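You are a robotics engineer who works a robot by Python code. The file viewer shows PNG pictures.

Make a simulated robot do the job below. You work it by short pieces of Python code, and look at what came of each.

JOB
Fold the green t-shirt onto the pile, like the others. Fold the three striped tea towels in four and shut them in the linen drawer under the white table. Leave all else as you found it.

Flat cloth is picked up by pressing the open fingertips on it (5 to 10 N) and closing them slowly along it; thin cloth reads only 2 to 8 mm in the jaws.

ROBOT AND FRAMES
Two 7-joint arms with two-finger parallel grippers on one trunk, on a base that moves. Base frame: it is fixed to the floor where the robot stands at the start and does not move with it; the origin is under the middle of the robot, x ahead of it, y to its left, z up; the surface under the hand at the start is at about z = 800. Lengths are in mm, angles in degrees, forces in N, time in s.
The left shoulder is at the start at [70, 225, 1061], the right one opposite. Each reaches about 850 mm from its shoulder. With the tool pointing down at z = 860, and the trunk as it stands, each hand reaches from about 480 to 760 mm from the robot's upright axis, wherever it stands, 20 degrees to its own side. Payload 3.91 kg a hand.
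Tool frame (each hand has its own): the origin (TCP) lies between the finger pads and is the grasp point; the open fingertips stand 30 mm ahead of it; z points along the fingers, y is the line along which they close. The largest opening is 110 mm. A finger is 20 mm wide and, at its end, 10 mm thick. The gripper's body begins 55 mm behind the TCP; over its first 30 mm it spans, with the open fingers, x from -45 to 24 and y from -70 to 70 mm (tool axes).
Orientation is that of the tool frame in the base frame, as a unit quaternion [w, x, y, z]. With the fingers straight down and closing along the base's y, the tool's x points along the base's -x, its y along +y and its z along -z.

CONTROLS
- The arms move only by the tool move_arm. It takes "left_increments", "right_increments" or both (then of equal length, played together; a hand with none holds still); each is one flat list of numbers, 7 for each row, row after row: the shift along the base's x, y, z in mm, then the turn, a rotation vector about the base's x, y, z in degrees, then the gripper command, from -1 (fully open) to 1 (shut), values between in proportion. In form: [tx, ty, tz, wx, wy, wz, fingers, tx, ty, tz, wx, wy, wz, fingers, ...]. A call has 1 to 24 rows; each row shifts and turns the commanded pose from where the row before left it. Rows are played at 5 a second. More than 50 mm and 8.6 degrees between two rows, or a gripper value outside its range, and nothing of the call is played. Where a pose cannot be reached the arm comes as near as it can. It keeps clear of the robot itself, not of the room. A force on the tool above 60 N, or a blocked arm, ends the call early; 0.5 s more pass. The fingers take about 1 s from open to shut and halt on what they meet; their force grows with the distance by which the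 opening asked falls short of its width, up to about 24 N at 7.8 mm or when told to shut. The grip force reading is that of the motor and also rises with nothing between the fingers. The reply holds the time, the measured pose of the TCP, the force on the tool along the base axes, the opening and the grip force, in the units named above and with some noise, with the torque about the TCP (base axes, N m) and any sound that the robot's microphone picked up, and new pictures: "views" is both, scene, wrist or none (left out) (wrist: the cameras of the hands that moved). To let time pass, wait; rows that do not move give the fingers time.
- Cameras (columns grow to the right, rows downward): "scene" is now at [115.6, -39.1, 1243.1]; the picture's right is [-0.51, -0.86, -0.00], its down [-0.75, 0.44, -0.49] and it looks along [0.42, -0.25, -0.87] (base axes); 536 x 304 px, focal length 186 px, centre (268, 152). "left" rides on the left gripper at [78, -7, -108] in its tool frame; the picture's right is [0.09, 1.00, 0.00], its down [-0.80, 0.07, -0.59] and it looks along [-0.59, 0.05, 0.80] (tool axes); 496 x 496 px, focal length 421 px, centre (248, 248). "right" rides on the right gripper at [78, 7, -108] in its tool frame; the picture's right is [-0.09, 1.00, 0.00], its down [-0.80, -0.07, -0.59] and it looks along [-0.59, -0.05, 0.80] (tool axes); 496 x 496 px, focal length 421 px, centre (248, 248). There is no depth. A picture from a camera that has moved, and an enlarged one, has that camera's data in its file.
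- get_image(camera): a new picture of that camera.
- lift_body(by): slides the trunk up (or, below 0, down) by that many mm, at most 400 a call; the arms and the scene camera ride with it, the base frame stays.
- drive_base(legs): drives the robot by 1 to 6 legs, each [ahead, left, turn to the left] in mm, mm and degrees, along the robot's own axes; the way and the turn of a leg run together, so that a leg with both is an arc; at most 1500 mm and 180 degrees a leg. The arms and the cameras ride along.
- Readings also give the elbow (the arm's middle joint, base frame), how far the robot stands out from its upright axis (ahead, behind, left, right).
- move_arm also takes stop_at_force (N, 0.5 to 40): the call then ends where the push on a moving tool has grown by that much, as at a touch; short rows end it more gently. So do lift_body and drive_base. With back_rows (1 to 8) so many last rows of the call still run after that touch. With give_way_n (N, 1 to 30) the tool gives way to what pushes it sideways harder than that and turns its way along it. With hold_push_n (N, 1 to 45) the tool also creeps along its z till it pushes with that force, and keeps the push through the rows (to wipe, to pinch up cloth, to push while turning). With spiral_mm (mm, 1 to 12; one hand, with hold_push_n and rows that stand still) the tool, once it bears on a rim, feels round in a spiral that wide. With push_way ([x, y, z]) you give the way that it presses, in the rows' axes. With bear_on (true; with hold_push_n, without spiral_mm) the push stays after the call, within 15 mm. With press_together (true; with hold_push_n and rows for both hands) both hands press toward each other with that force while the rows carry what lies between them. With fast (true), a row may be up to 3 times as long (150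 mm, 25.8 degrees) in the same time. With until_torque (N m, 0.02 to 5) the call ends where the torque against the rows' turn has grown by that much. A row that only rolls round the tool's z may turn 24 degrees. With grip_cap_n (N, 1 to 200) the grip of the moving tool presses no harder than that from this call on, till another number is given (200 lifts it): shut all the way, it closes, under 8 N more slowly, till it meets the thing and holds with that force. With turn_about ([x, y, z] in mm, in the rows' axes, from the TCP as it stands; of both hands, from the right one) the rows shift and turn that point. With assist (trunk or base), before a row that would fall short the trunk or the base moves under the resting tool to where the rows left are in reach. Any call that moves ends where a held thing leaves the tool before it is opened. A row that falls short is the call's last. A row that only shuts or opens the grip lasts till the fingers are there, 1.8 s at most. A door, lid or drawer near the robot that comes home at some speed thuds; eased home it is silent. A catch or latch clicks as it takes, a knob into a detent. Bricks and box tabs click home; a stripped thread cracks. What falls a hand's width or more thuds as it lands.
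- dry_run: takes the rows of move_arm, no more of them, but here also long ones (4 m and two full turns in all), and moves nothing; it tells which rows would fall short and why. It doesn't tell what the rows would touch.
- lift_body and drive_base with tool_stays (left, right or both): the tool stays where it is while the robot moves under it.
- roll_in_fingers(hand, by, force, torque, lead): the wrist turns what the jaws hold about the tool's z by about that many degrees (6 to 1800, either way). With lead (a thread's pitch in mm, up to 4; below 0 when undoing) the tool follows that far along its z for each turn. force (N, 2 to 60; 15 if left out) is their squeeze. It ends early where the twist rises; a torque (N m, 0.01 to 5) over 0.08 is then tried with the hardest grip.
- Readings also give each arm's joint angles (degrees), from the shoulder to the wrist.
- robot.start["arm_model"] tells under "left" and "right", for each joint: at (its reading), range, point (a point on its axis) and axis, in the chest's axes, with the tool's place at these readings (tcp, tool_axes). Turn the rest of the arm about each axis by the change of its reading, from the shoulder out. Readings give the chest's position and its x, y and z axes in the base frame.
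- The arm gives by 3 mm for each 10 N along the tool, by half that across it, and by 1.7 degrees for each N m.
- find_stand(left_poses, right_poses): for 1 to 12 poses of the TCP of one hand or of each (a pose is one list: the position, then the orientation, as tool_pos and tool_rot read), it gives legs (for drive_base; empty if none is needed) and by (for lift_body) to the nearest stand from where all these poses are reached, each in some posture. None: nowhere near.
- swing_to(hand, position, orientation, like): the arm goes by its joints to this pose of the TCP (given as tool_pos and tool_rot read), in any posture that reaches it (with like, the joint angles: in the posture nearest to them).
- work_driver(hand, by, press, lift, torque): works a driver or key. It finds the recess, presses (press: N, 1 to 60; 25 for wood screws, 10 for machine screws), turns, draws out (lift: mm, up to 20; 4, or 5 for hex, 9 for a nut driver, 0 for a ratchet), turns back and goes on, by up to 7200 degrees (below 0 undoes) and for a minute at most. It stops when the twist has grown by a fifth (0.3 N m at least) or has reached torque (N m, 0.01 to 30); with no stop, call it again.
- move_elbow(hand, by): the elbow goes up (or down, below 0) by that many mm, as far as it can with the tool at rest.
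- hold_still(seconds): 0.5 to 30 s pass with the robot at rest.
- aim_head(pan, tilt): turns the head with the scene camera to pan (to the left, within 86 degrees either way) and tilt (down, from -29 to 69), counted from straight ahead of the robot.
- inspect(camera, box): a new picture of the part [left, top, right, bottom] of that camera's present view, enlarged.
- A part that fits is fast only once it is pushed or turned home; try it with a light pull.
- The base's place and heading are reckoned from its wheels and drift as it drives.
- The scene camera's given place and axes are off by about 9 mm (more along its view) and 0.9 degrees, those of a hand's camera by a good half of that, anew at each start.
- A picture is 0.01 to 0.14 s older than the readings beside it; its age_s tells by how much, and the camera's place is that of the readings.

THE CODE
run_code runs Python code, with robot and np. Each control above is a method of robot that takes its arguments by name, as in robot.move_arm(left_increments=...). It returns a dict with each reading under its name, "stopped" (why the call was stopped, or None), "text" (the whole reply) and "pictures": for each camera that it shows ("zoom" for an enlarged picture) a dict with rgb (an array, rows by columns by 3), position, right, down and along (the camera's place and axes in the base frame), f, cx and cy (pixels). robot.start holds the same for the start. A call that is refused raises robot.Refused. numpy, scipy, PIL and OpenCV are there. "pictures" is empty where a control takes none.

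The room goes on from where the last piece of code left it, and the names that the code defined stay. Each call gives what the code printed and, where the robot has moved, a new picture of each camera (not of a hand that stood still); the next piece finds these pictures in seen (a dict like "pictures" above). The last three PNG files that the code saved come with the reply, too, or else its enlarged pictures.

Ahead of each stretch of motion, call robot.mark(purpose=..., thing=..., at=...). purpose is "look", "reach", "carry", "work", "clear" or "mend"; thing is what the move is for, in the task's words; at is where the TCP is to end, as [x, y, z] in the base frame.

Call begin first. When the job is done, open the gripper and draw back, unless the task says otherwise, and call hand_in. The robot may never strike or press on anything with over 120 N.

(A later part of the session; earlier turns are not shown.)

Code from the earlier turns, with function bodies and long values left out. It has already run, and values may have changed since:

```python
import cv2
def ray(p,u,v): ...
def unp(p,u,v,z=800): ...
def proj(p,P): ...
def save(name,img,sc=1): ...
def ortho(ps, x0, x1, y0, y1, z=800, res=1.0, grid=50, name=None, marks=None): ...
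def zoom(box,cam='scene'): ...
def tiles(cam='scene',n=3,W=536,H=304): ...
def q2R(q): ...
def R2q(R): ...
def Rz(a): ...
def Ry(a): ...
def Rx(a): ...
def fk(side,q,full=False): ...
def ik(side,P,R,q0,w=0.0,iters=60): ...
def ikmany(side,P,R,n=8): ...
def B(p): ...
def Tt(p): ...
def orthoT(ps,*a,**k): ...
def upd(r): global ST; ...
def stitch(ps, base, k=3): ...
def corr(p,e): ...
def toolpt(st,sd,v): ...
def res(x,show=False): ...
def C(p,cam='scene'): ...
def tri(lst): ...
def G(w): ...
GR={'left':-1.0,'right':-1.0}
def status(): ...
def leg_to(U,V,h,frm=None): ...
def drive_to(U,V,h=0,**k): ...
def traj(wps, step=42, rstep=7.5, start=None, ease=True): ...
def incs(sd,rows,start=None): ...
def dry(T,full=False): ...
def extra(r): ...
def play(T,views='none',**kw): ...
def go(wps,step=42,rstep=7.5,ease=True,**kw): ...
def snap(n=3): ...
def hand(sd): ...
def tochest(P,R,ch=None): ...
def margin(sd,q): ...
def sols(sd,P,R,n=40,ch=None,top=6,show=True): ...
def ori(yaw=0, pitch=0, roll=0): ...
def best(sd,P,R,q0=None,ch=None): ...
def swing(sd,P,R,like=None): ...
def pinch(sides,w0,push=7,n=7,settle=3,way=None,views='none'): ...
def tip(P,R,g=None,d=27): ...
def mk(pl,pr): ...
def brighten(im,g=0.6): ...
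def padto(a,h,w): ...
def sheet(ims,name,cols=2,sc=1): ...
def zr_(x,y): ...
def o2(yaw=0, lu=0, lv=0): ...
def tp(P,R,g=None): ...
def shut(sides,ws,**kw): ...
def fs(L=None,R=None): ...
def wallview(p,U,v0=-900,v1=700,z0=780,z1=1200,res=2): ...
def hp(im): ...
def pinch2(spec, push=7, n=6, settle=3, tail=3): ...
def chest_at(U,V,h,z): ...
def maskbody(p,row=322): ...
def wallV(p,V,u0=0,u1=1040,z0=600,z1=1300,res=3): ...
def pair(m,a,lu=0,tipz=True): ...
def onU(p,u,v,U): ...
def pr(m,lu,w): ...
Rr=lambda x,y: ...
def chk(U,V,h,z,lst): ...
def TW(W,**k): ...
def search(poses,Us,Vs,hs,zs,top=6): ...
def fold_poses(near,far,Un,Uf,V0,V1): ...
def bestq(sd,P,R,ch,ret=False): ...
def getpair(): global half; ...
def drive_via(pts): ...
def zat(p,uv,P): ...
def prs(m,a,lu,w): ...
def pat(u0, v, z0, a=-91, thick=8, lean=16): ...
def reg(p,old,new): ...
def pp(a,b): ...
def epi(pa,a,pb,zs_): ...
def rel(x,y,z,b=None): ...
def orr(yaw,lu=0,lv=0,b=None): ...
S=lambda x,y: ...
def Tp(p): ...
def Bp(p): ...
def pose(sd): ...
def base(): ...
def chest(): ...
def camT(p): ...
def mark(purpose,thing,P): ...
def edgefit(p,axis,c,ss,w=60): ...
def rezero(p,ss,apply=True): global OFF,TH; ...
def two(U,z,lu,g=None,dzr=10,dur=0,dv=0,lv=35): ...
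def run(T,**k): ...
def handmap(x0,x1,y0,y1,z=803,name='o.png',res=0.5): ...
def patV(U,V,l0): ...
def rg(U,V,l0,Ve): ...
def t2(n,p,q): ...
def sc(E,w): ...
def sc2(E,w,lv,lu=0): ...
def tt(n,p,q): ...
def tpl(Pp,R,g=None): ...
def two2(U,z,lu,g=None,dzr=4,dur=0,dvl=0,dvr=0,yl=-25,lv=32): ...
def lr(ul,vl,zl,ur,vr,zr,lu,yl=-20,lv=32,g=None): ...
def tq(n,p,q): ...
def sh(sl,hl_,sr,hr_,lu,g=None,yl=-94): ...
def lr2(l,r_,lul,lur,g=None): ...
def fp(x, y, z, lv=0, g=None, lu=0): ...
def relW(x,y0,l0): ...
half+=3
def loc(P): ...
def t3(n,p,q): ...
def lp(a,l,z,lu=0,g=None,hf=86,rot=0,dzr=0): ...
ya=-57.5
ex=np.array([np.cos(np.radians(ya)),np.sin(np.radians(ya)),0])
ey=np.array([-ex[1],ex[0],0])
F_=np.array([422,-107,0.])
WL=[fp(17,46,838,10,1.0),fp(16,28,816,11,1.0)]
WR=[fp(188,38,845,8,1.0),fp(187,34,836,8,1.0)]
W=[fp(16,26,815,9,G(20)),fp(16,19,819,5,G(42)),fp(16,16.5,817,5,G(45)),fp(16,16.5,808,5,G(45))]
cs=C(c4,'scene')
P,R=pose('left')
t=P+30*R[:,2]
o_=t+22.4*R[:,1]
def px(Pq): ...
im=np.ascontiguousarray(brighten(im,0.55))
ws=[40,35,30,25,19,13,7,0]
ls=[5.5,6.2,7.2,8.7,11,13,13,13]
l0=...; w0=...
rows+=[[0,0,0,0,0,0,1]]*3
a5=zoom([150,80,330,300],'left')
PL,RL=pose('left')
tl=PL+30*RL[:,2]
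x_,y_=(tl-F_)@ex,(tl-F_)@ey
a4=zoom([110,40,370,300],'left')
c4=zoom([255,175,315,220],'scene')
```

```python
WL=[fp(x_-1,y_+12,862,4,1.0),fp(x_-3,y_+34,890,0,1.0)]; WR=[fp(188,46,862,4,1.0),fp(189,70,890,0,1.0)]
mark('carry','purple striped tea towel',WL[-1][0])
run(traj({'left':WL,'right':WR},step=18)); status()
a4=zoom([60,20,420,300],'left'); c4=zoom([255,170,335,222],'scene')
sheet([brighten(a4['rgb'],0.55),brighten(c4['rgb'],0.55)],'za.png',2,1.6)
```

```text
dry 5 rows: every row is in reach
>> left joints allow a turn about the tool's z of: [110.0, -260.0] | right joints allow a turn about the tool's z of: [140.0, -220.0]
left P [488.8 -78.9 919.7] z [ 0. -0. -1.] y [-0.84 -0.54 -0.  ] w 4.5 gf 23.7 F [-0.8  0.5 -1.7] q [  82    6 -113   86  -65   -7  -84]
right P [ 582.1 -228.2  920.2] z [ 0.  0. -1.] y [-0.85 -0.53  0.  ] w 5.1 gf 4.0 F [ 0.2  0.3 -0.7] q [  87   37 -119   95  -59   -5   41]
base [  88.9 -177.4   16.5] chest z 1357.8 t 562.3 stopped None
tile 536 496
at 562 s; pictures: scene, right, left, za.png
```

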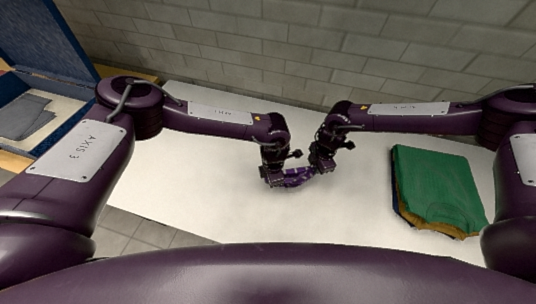

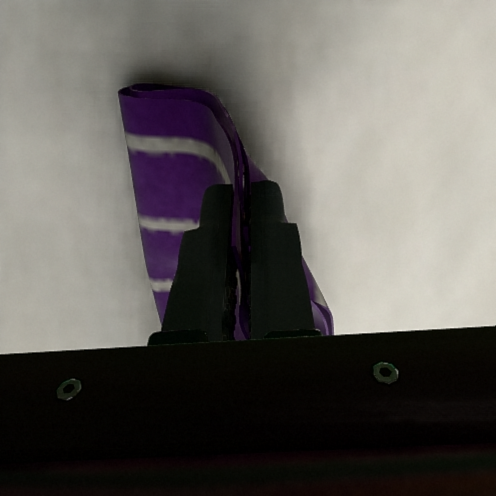

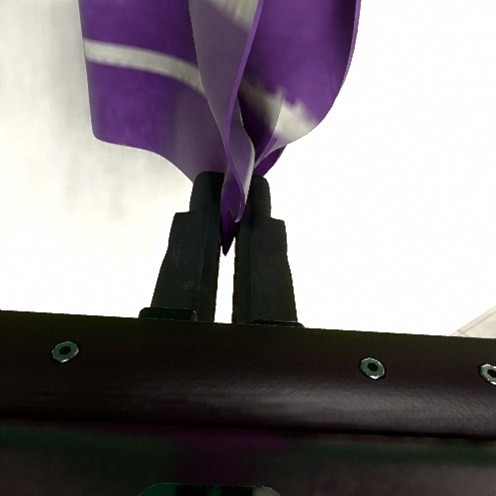

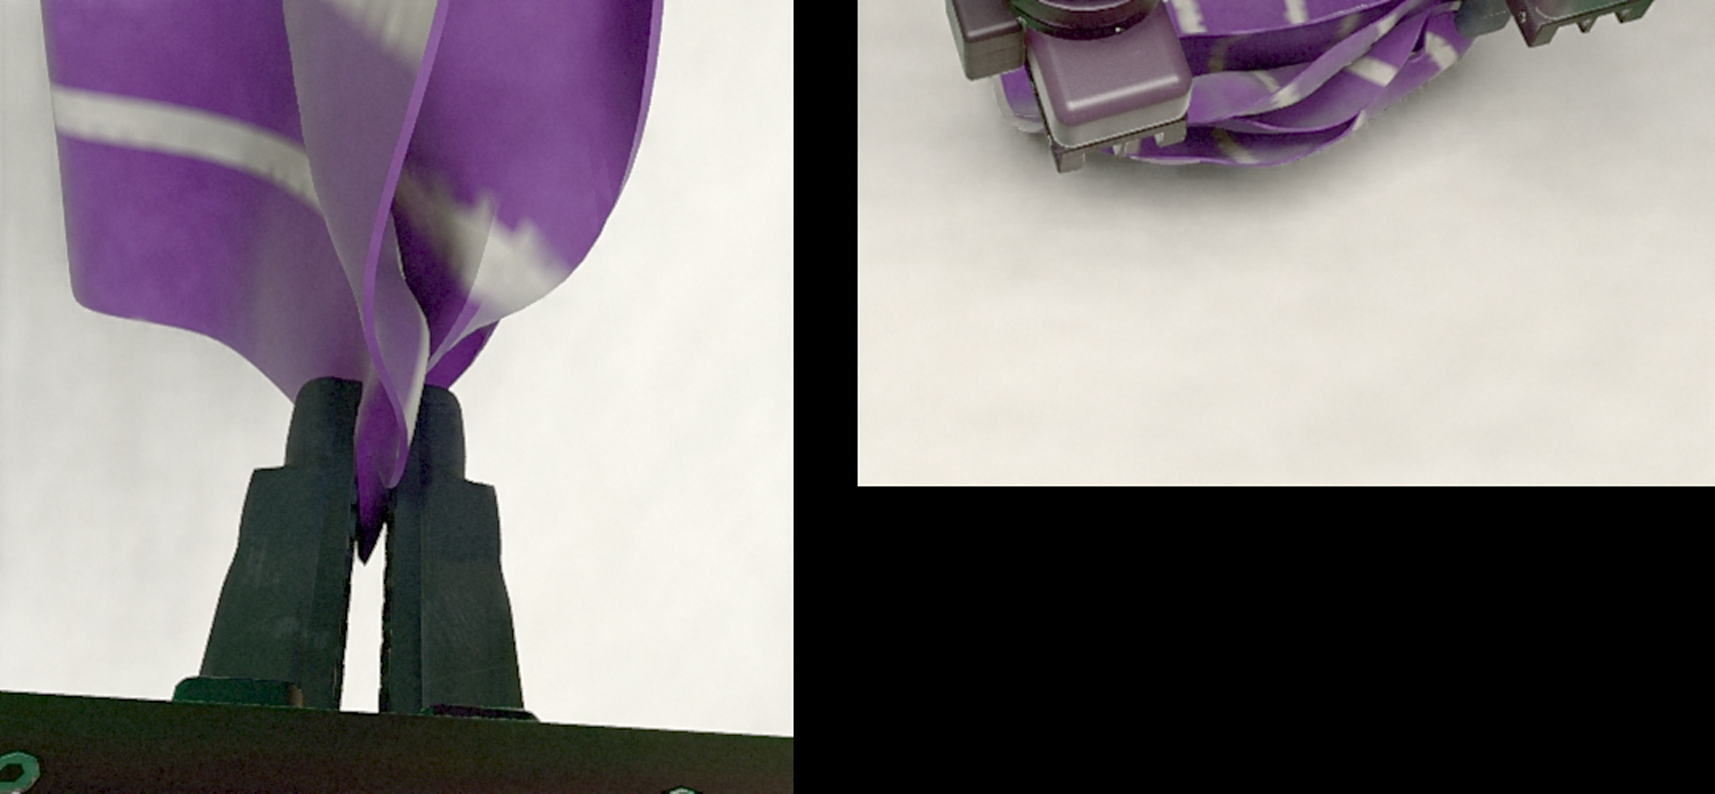

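```python
m0,a0=getpair(); b=base(); hd=np.radians(b[2]); print(m0,a0,half)
half+=1
m1=np.array([b[0]+440*np.cos(hd),b[1]+440*np.sin(hd),972]); a1=b[2]-90
W=[pair(m0+[8,18,42],a0-3),pair(m1,a1)]
mark('carry','purple striped tea towel',W[-1][0][0])
run(TW(W,step=24,rstep=5)); status()
a=zoom([150,30,340,260],'right'); b_=zoom([130,20,370,280],'left'); c=zoom([220,125,320,215],'scene')
sheet([brighten(a['rgb'],0.55),brighten(b_['rgb'],0.7),brighten(c['rgb'],0.6)],'za.png',3,1)
```

```text
[ 535.5 -153.6  890. ] -57.98820268834513 87.98434671775652
dry 8 rows: every row is in reach
>> left joints allow a turn about the tool's z of: [80.0, -280.0] | right joints allow a turn about the tool's z of: [100.0, -260.0]
left P [ 485.8   32.8 1002.1] z [-0.  0. -1.] y [-0.96 -0.28 -0.  ] w 4.5 gf 23.4 F [ 0.8  0.7 -0.5] q [  95   26 -113  102  -69    0 -105]
right P [ 536.7 -137.6 1001.8] z [ 0.  0. -1.] y [-0.96 -0.28 -0.  ] w 5.1 gf 4.2 F [-0.3  0.7  0.1] q [  92   27 -109  102  -72   -3   74]
base [  88.9 -177.4   16.5] chest z 1357.2 t 564.7 stopped None
tile 536 496
at 566 s; pictures: scene, right, left, za.png
```

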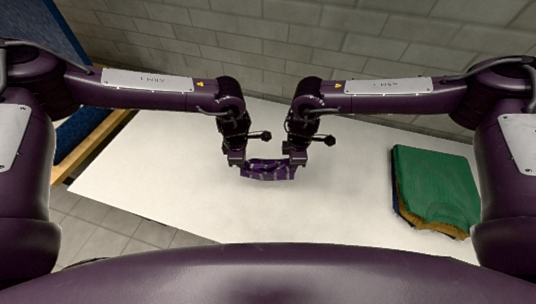

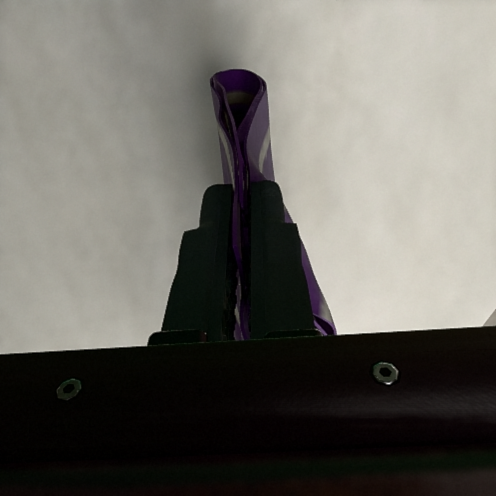

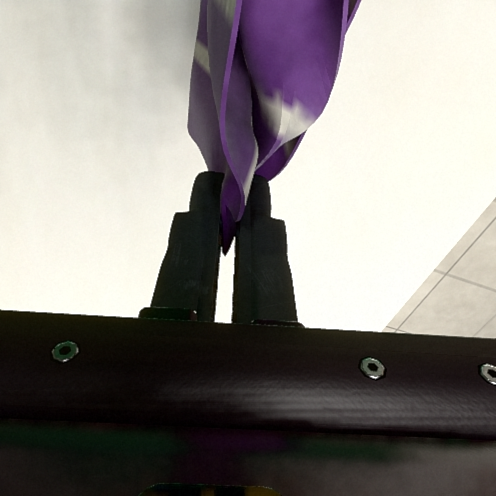

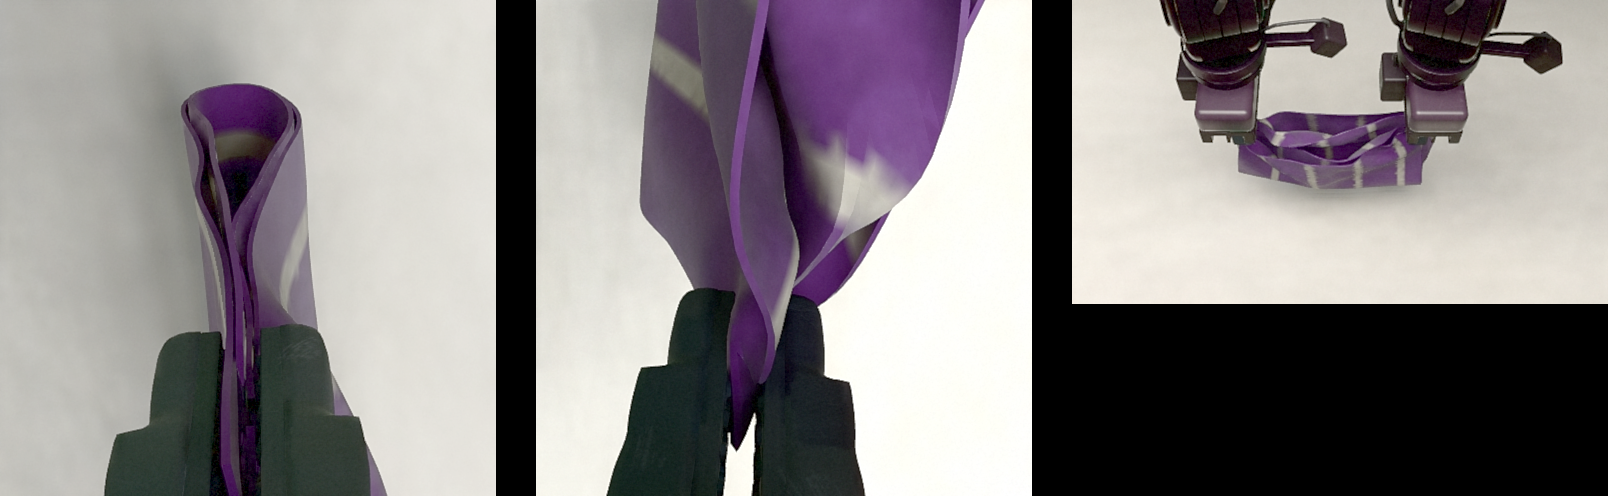

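```python
mark('carry','purple striped tea towel',[150,-635,1002])
r=drive_via([(-150,-285,8),(-290,-720,0)]); status()
Hs=snap(); ortho(Hs,-100,320,-1000,-460,z=672,res=0.7,grid=50,name='o.png')
(k,c0),n_,N=edgefit(Hs,0,243,np.r_[np.arange(-1120,-950,20.),np.arange(-500,0,25.)]); print(np.degrees(np.arctan(k)),c0+k*-730,n_,N)
print(getpair(),half)
```

```text
left P [ 141.8 -643.4 1002. ] z [-0.  0. -1.] y [-1.    0.02  0.  ] w 4.5 gf 23.6 F [ 0.1  1.7 -0.7] q [  95   26 -113  102  -69    0 -105]
right P [ 140.6 -821.5 1002. ] z [ 0.  0. -1.] y [-1.    0.01 -0.  ] w 5.1 gf 3.8 F [ 0.7 -0.9 -0.3] q [  92   27 -109  102  -72   -3   74]
base [-298.2 -727.    -0.6] chest z 1357.2 t 570.4 stopped None
0.7039833651812496 237.2722191259067 29 29
(array([ 141.3, -732.4,  972. ]), np.float64(-90.37310575251807)) 89.13549050944013
at 571 s; pictures: scene, right, left, o.png
```

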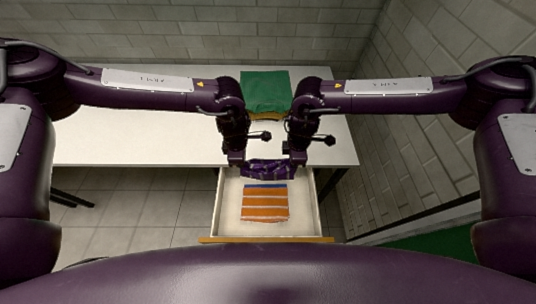

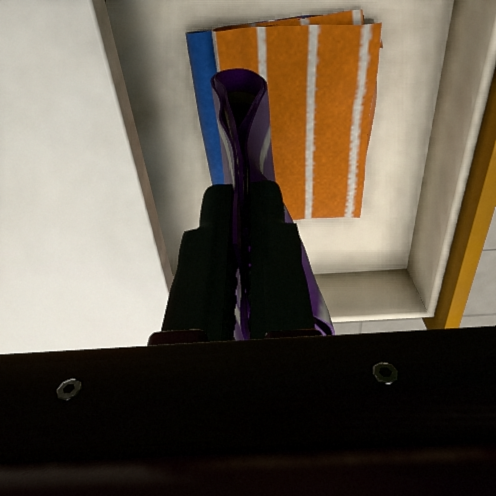

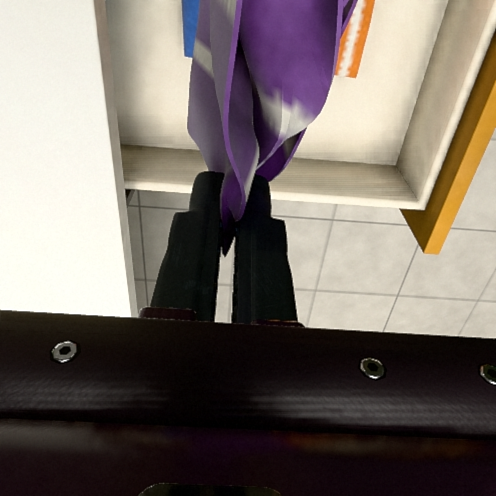

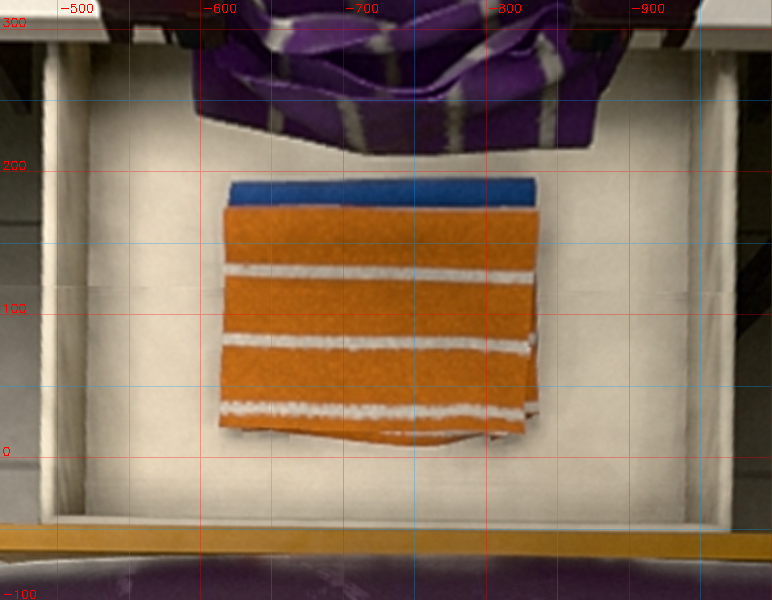

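```python
Z=676; Vc=-722
W=[pair([u,Vc,Z+h],-90.7,lu) for u,h,lu in [(176,130,0),(177,104,0),(157,81,3),(122,50,8),(94,25,13),(82,13,16)]]
mark('carry','purple striped tea towel',W[-1][0][0])
r=upd(robot.lift_body(by=-150)); status()
run(TW(W,step=22)); status()
a4=zoom([60,20,420,330],'left'); b4=zoom([20,60,380,340],'right')
sheet([brighten(a4['rgb'],0.6),brighten(b4['rgb'],0.5)],'za.png',2,1.6)
```

```text
left P [ 141.8 -643.1  852.2] z [-0.  0. -1.] y [-1.    0.01  0.  ] w 4.5 gf 23.4 F [0.8 0.4 0.1] q [  95   26 -113  102  -69    0 -105]
right P [ 140.1 -820.9  852.9] z [ 0.  0. -1.] y [-1.    0.01 -0.  ] w 5.1 gf 4.0 F [ 1.1  1.2 -1.4] q [  92   27 -109  102  -72   -2   74]
base [-298.2 -727.    -0.6] chest z 1207.1 t 573.2 stopped None
dry 11 rows: every row is in reach
>> left joints allow a turn about the tool's z of: [80.0, -360.0] | right joints allow a turn about the tool's z of: [290.0, -260.0]
left P [  75.1 -633.6  717.3] z [ 0.28  0.   -0.96] y [-0.96  0.01 -0.28] w 4.5 gf 23.7 F [0.7 1.5 0.8] q [  78   25 -126  107  -49  -37 -104]
right P [  73.1 -812.5  716.4] z [ 0.28  0.   -0.96] y [-0.96  0.01 -0.28] w 5.1 gf 3.7 F [ 0.   1.4 -0.7] q [  76   24 -123  106  -51  -38   76]
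base [-298.2 -727.    -0.6] chest z 1206.9 t 576.7 stopped None
tile 496 496
at 577 s; pictures: scene, right, left, za.png
```

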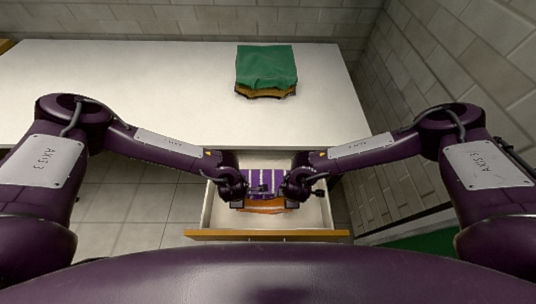

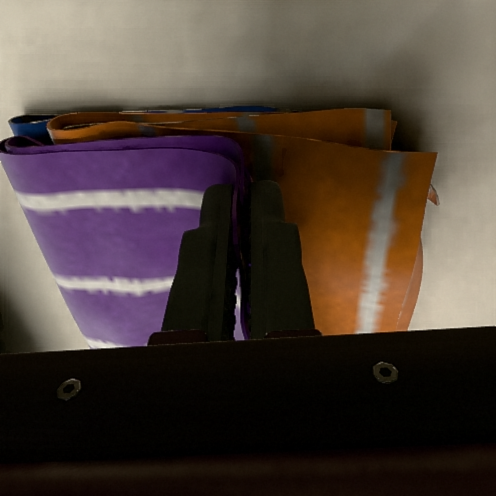

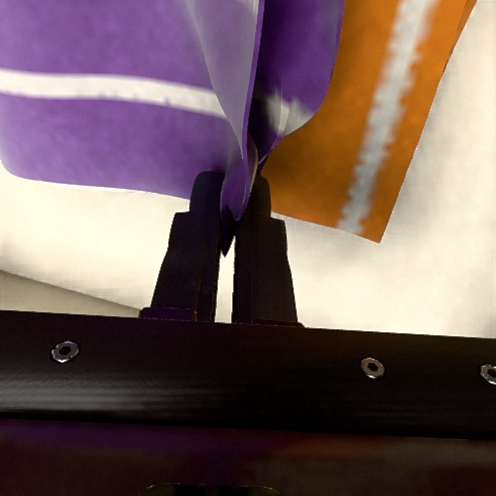

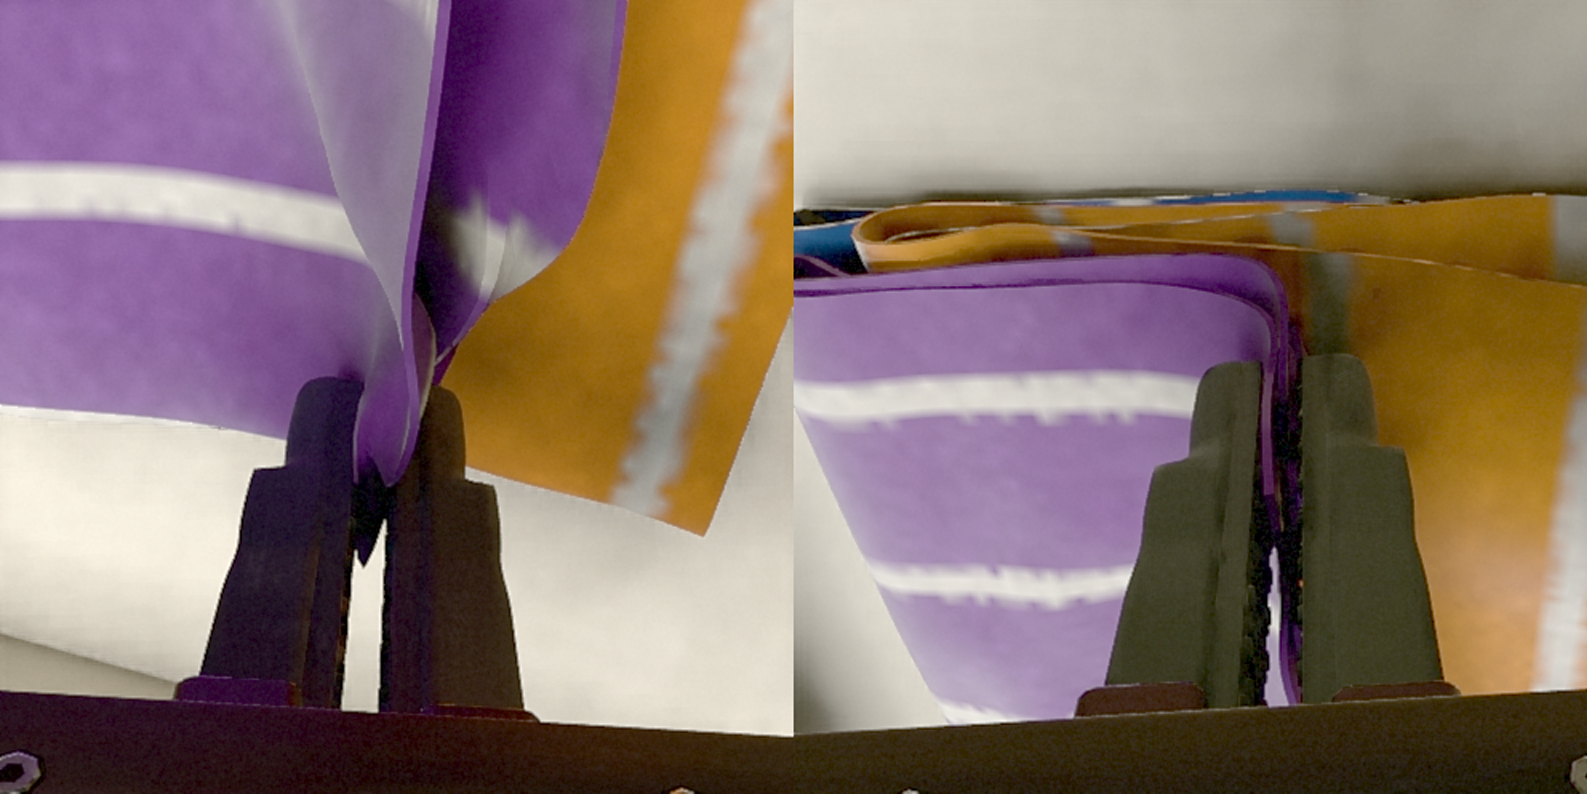

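```python
run(TW([pair([74,Vc,Z+12],-90.7,16)],step=10))
W=pat(74,Vc,Z,a=-90.7,thick=7)
mark('clear','purple striped tea towel',W['left'][-1][0])
run(traj(W,step=20)); status()
Hs=snap(); ortho(Hs,-100,320,-1000,-460,z=680,res=0.7,grid=50,name='o.png')
```

```text
dry 1 rows: every row is in reach
>> left joints allow a turn about the tool's z of: [80.0, -360.0] | right joints allow a turn about the tool's z of: [290.0, -270.0]
dry 10 rows: every row is in reach
>> left joints allow a turn about the tool's z of: [80.0, -270.0] | right joints allow a turn about the tool's z of: [90.0, -270.0]
left P [  63.1 -633.1  811. ] z [ 0.  0. -1.] y [-1.    0.02 -0.  ] w 30.4 gf 0.0 F [-0.1  1.6 -0.8] q [  89   30 -116  114  -66  -12  -98]
right P [  60.4 -811.1  811.1] z [ 0.   -0.01 -1.  ] y [-1.    0.02 -0.  ] w 30.1 gf 0.0 F [0.4 1.  0. ] q [  85   28 -111  112  -70  -13   83]
base [-298.2 -727.    -0.6] chest z 1207.2 t 579.9 stopped None
at 580 s; pictures: scene, right, left, o.png
```

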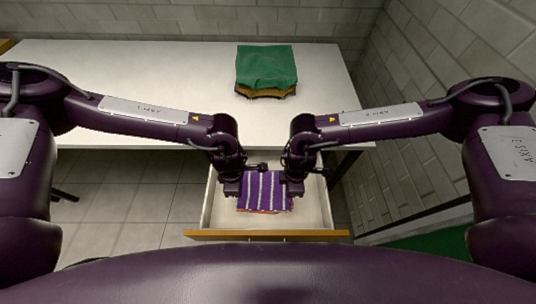

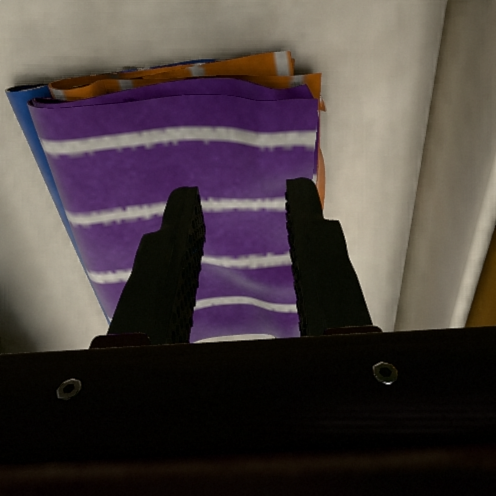

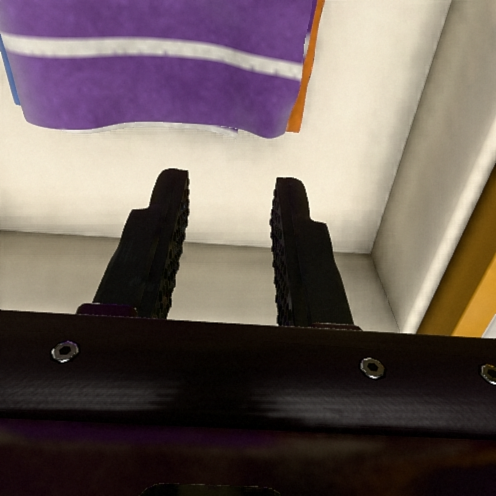

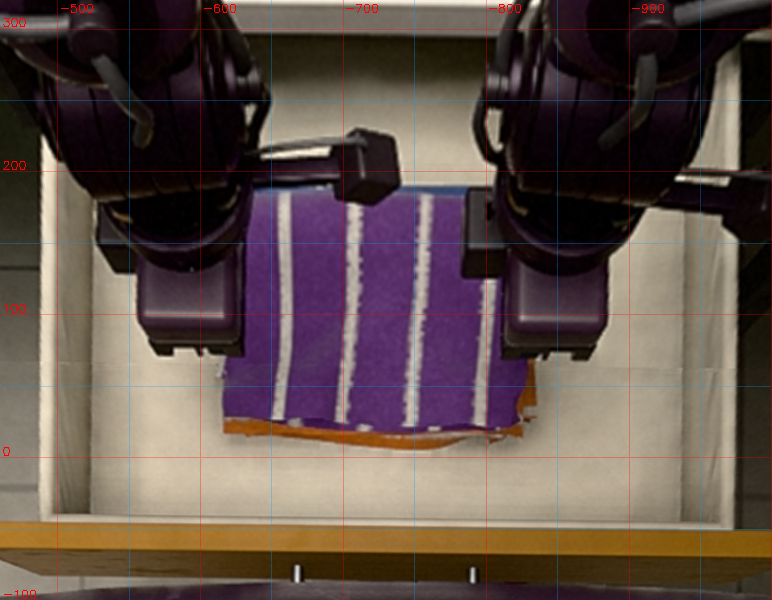

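```python
a4=zoom([150,20,340,170],'left'); b4=zoom([190,20,360,190],'right'); c4=zoom([228,185,308,225],'scene')
sheet([brighten(a4['rgb'],0.6),brighten(b4['rgb'],0.5)],'za.png',2,1.6)
save('zb.png',cv2.resize(brighten(c4['rgb'],0.55),None,fx=2.6,fy=2.6))
hl=hand('left'); hr=hand('right')
```

```text
tile 496 496
at 580 s; pictures: za.png, zb.png
```

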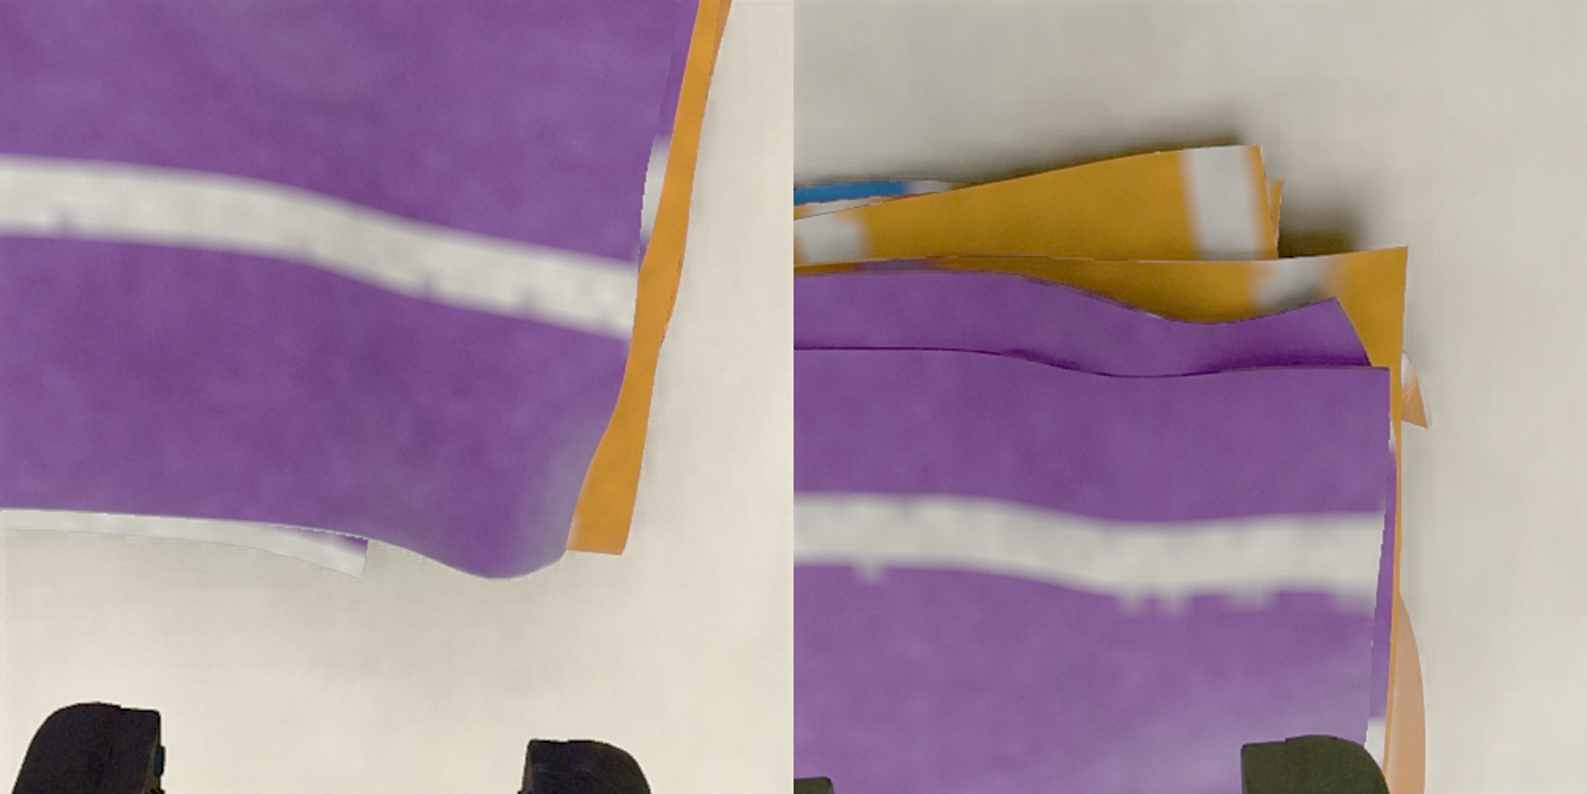

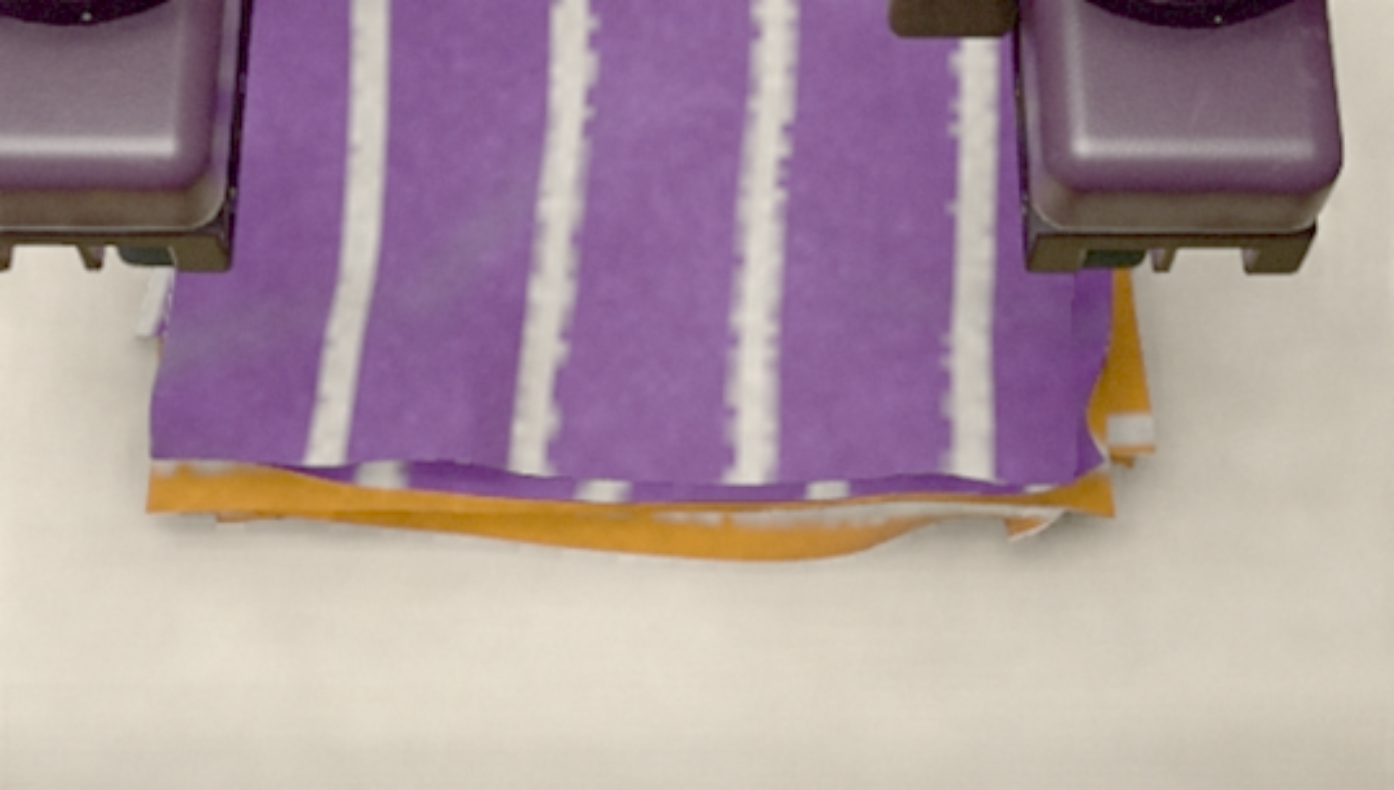

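```python
cl=C(a4,'left'); cr=C(b4,'right'); cs=C(c4,'scene')
print('lower corner',tri([(cl,(361/1.6,577/1.6)),(cs,(135/2.6,336/2.6))]))
print('top corner',tri([(cl,(567/1.6,552/1.6)),(cs,(151/2.6,459/2.6))]))
print('orange corner',tri([(cl,(623/1.6,555/1.6)),(cs,(146/2.6,513/2.6))]))
print('top right corner',tri([(cr,((1389-794)/1.6,368/1.6)),(cs,(1076/2.6,481/2.6))]))
for z in (682,690): print(z,'fold left',unp(hl,24,122,z),'fold right',unp(hr,28,102,z))
print('stripe mid',tri([(hl,(150,53)),(hr,(190,305))]))
```

```text
lower corner (array([  62.9, -606.9,  657.5]), [0.3, 0.1])
top corner (array([  32.6, -614.3,  663.4]), [3.6, 1.4])
orange corner (array([  22.8, -612.6,  656.9]), [0.7, 0.3])
top right corner (array([  20.9, -817.6,  682. ]), [0.6, 0.2])
682 fold left [ 184.8 -618.4  682. ] fold right [ 178.6 -832.4  682. ]
690 fold left [ 180.6 -621.6  690. ] fold right [ 174.2 -834.4  690. ]
stripe mid (array([ 118.7, -656.4,  663.8]), [9.1, 6.0])
at 580 s; pictures: none, as the robot has not moved
```

```python
Rh=o2(-90,65)
def hp(U,V=-732): return (np.array([U,V,695.])-13*Rh[:,2],Rh,None)
poses=[('right',hp(u)) for u in (-165,-114,50,206)]
out=search(poses,[-440,-480,-520,-560],[-727,-650,-570,-500],[0],[1207],top=10)
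print([o for o in out if o[2]==-727])
```

```text
[(3.5, -440, -650, 0, 1207), (3.3, -440, -570, 0, 1207), (3.3, -440, -727, 0, 1207), (2.6, -480, -570, 0, 1207), (2.6, -480, -727, 0, 1207), (2.4, -520, -500, 0, 1207), (2.4, -520, -570, 0, 1207), (2.3, -440, -500, 0, 1207), (2.2, -480, -500, 0, 1207), (2.0, -480, -650, 0, 1207)]
[(3.3, -440, -727, 0, 1207), (2.6, -480, -727, 0, 1207), (-50.0, -520, -727, 0, 1207), (-50.0, -560, -727, 0, 1207)]
at 580 s; pictures: none, as the robot has not moved
```

```python
b=base()
for Ub,Vb in [(-470,-727),(-500,-727),(-470,-640),(-500,-600)]:
    dU=b[0]-Ub; dV=b[1]-Vb; s_=np.array([dU,dV,0])
    W=[tp(np.array([-125,-790,850.])+s_,o2(-90,25),G(32)),(hp(-160)[0]+s_+[0,0,50],o2(-90,58),G(32)),(hp(-150)[0]+s_+[0,0,12],Rh,G(32)),(hp(-114)[0]+s_,Rh,G(32)),(hp(210)[0]+s_,Rh,G(32))]
    print(Ub,Vb); d=dry(traj({'right':W},step=40,rstep=8))
```

```text
-470 -727
dry 19 rows: right hand would fall short: row 6, 7, 8, 9 (row 6: the arm would meet the robot's body; short by 35.0 mm and 7.0 degrees; another posture of the arm reaches the last pose; with assist the robot looks for a place from which the rows are in reach)
-500 -727
dry 19 rows: right hand would fall short: row 7, 8, 9, 12, 13, 14, 15, 16, 17, 18, 19 (row 7: the arm would meet the robot's body; short by 35.0 mm and 6.0 degrees; the last pose is in reach with the trunk moved by -100.0 mm; with assist the robot looks for a place from which the rows are in reach)
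-470 -640
dry 19 rows: right hand would fall short: row 6, 7, 8, 9 (row 6: the arm would meet the robot's body; short by 14.0 mm and 3.0 degrees; another posture of the arm reaches the last pose; with assist the robot looks for a place from which the rows are in reach)
-500 -600
dry 20 rows: right hand would fall short: row 12, 13, 14, 15, 16, 17, 18, 19, 20 (row 12: joint 3, 5 at its end (1 is at the shoulder); short by 27.0 mm and 0.0 degrees; another posture of the arm reaches the last pose; with assist the robot looks for a place from which the rows are in reach)
at 580 s; pictures: scene
```

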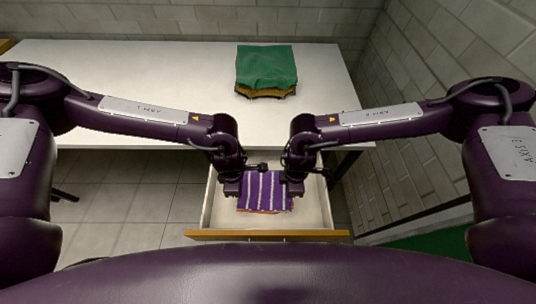

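```python
import io,contextlib
def test(Ub,Vb,lean,dz=0):
    Rh=o2(-90,lean); s_=np.array([b[0]-Ub,b[1]-Vb,-dz])
    def h(U): return np.array([U,-732,695.])-13*Rh[:,2]+s_
    W=[tp(np.array([90,-850,850.]),o2(-90,20),G(30)),(h(-114)-45*Rh[:,2]+[0,0,60],o2(-90,lean-6),G(30)),(h(-114)-35*Rh[:,2],Rh,G(30)),(h(-114),Rh,G(30)),(h(210),Rh,G(30))]
    with contextlib.redirect_stdout(io.StringIO()): d=dry(traj({'right':W},step=35,rstep=8))
    return d['text'][:110]
for Ub,Vb,lean in [(-470,-727,55),(-470,-640,55),(-450,-600,55),(-450,-560,60),(-440,-520,60),(-430,-480,65),(-460,-560,65),(-450,-640,50)]:
    print(Ub,Vb,lean,test(Ub,Vb,lean))
```

```text
-470 -727 55 right hand would fall short: row 8, 9, 15, 16, 17, 18, 19, 20, 21, 22 (row 8: the arm would meet the robot's b
-470 -640 55 right hand would fall short: row 7, 8 (row 7: the arm would meet the robot's body; short by 17.0 mm and 3.0 de
-450 -600 55 right hand would fall short: row 7, 8 (row 7: the arm would meet the robot's body; short by 22.0 mm and 4.0 de
-450 -560 60 right hand would fall short: row 12, 13, 14, 15, 16, 17, 18, 19, 20, 21 (row 12: joint 3, 5 at its end (1 is a
-440 -520 60 right hand would fall short: row 7, 12, 13, 14, 15, 16, 17, 18, 19, 20, 21, 22 (row 7: joint 3 at its end (1 i
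-430 -480 65 right hand would fall short: row 7 (row 7: joint 3, 4 at its end (1 is at the shoulder); short by 29.0 mm and 
-460 -560 65 right hand would fall short: row 13, 14, 15, 16, 17, 18, 19, 20, 21 (row 13: joint 3, 5 at its end (1 is at th
-450 -640 50 right hand would fall short: row 7, 8 (row 7: the arm would meet the robot's body; short by 17.0 mm and 2.0 de
at 580 s; pictures: scene
```

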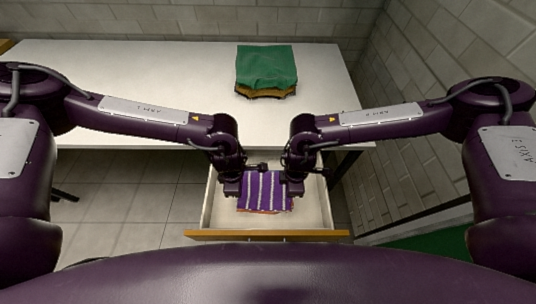

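```python
def test2(Ub,Vb,l0,l1,yaw=-90):
    s_=np.array([b[0]-Ub,b[1]-Vb,0])
    W=[tp(np.array([70,-830,840.]),o2(yaw,l0*.5),G(0)),tp(np.array([-115,-735,775.])+s_,o2(yaw,l0),G(0)),tp(np.array([-100,-732,742.])+s_,o2(yaw,l0),G(0)),tp(np.array([240,-734,742.])+s_,o2(yaw,l1),G(0))]
    with contextlib.redirect_stdout(io.StringIO()): d=dry(traj({'right':W},step=30,rstep=8))
    return d['text'][:130]
for a_ in [(-450,-727,35,35),(-470,-727,35,40),(-450,-727,28,28),(-450,-680,35,35),(-430,-727,30,35)]:
    print(a_,test2(*a_))
```

```text
(-450, -727, 35, 35) right hand would fall short: row 12, 13, 14, 15, 16, 17, 18, 19, 20, 21 (row 12: the arm would meet the other arm; short by 12.0 m
(-470, -727, 35, 40) right hand would fall short: row 12, 13, 14, 15, 16, 17, 18, 19, 20, 21 (row 12: the arm would meet the other arm; short by 29.0 m
(-450, -727, 28, 28) right hand would fall short: row 11, 12, 13, 14, 15, 16, 17, 18, 19, 20, 21 (row 11: the arm would meet the other arm; short by 11
(-450, -680, 35, 35) every row is in reach
(-430, -727, 30, 35) right hand would fall short: row 13, 14, 15, 16, 17, 18, 19, 20, 21 (row 13: the arm would meet the other arm; short by 29.0 mm an
at 580 s; pictures: scene
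```

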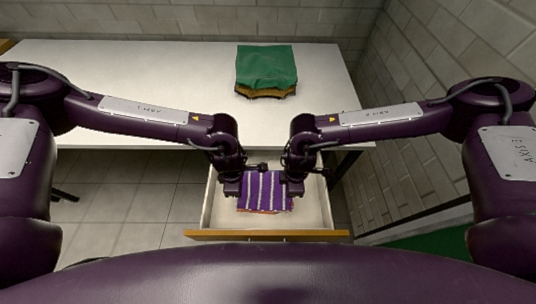

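```python
b=base()
WL=[tp([55,-600,835],o2(-85,2),G(40)),tp([b[0]+345,b[1]+270,860],o2(-60,8),G(60))]
WR=[tp([50,-800,805],o2(-90.7,12),G(20)),tp([b[0]+338,b[1]-30,800],o2(-90.7,35),G(0))]
mark('clear','purple striped tea towel',WL[-1][0])
run(traj({'left':WL,'right':WR},step=36,rstep=7.5))
mark('reach','linen drawer',[-135,-735,825])
r=drive_to(-455,-703,-0.7); status()
Hs=snap(); save('s.png',Hs['rgb'][300:,400:1250]); ortho(Hs,-180,320,-1030,-430,z=765,res=0.7,grid=50,name='o.png')
```

```text
dry 7 rows: every row is in reach
>> left joints allow a turn about the tool's z of: [80.0, -260.0] | right joints allow a turn about the tool's z of: [30.0, -80.0]
left P [-117.  -432.   889.6] z [ 0.14 -0.01 -0.99] y [-0.86 -0.5  -0.12] w 58.6 gf 0.1 F [ 0.2  2.2 -0.3] q [ 102   76 -117  136  -73  -15  -93]
right P [-137.6 -731.4  824.2] z [ 0.57 -0.   -0.82] y [-0.82  0.01 -0.57] w 0.0 gf 18.5 F [ 1.   2.  -1.4] q [  93   -9 -128  122  -81  -44  139]
base [-457.5 -702.6   -0.7] chest z 1207.0 t 584.5 stopped None
at 585 s; pictures: scene, right, left, s.png, o.png
```

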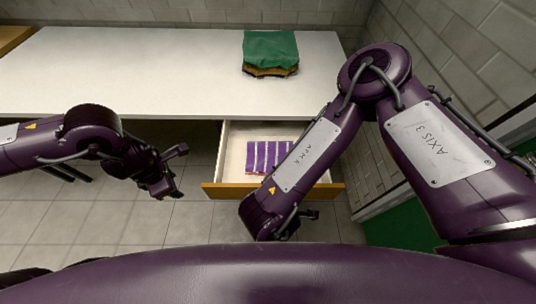

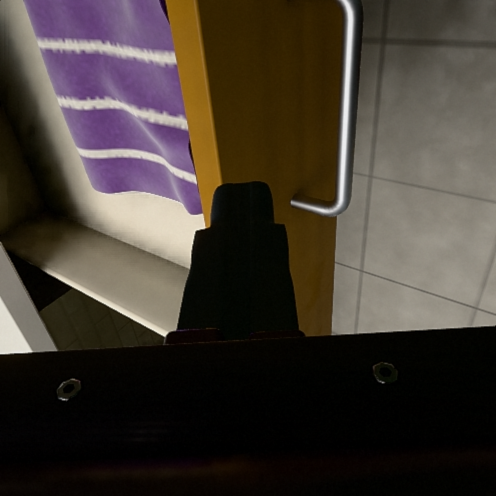

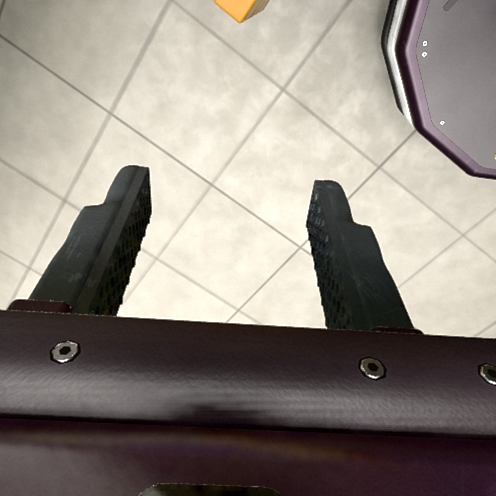

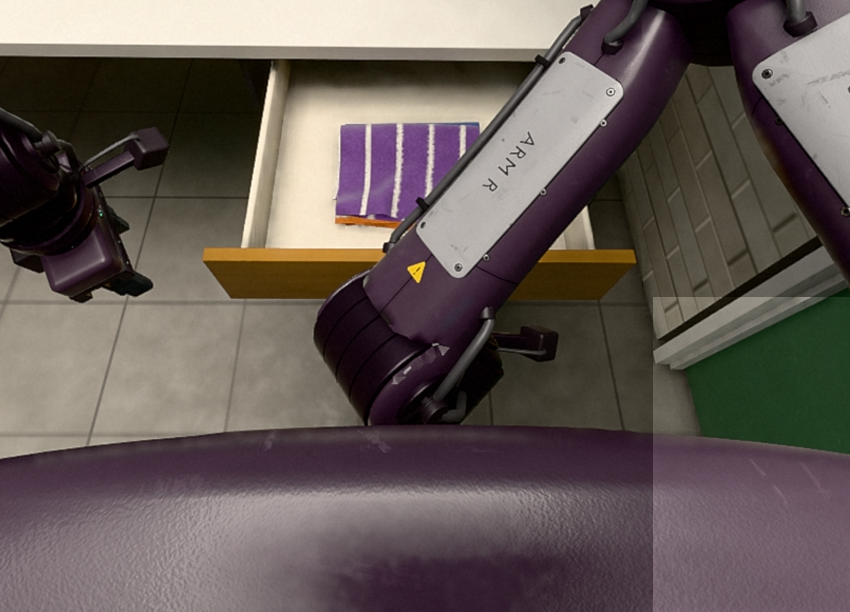

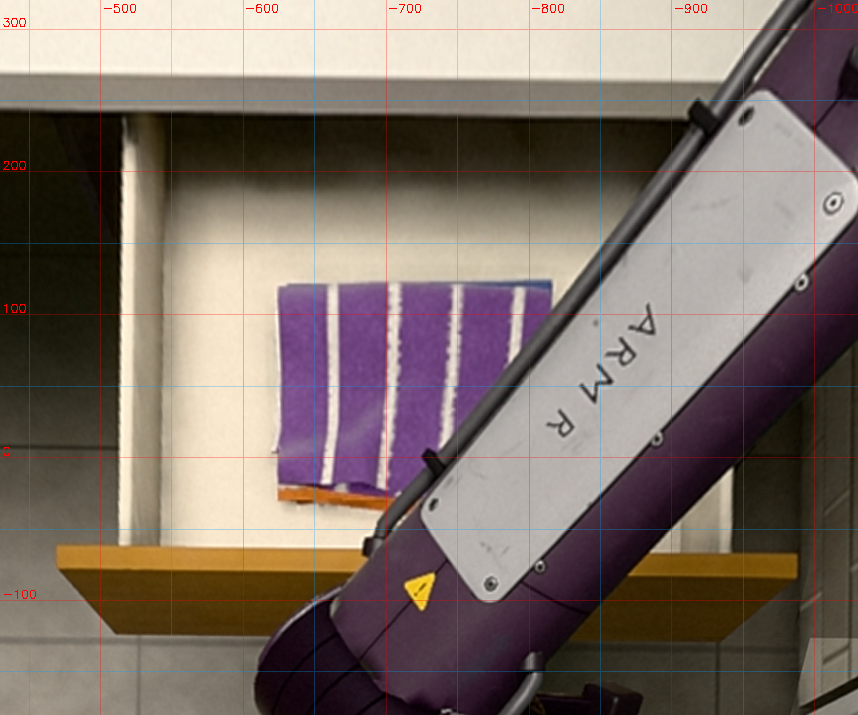

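```python
Rp=o2(-90.7,35)
W=[tp([-112,-730,760],Rp),tp([-96,-730,743],Rp),tp([-80,-730.2,743],Rp)]
W2=[tp([205,-733.7,743],Rp)]
d=dry(traj({'right':W+W2+[tp([245,-734,743],Rp)]},step=24))
assert 'every row' in d['text']
mark('reach','linen drawer',W[1][0])
run(traj({'right':W},step=14)); status()
mark('work','linen drawer',tp([231,-734,743],Rp)[0])
P0,_=pose('right'); dvec=W2[0][0]-P0
prof=np.array([.3,.6,.85]+[1]*8+[.85,.65,.45,.3]); prof/=prof.sum()
rows=[float(a) for p_ in prof for a in list(B(dvec*p_))+[0,0,0,1]]
r=upd(robot.move_arm(right_increments=rows,views='none')); extra(r); status()
```

```text
dry 18 rows: every row is in reach
dry 7 rows: every row is in reach
>> right joints allow a turn about the tool's z of: [290.0, -70.0]
left P [-117.1 -432.2  889.3] z [ 0.14 -0.   -0.99] y [-0.86 -0.5  -0.12] w 58.6 gf 0.1 F [0.8 1.  0.6] q [ 102   76 -117  136  -73  -15  -93]
right P [ -98.7 -730.2  767.7] z [ 0.57  0.   -0.82] y [-0.82  0.01 -0.57] w 0.0 gf 18.1 F [-1.8 -0.1 -1.8] q [  86   -3 -133  111  -66  -50  118]
base [-457.5 -702.7   -0.8] chest z 1206.5 t 586.4 stopped None
>> right joints allow a turn about the tool's z of: [250.0, -250.0]
left P [-117.2 -432.2  889.5] z [ 0.14 -0.   -0.99] y [-0.86 -0.5  -0.12] w 58.6 gf 0.1 F [1.4 1.7 1.1] q [ 102   77 -117  136  -73  -16  -93]
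right P [ 188.8 -734.1  767. ] z [ 0.57  0.   -0.82] y [-0.82  0.01 -0.57] w 0.0 gf 18.2 F [-2.8 -0.3 -0.3] q [  81    4 -123   60  -38  -22   58]
base [-457.5 -702.7   -0.8] chest z 1208.1 t 589.7 stopped None
at 590 s; pictures: scene, right
```

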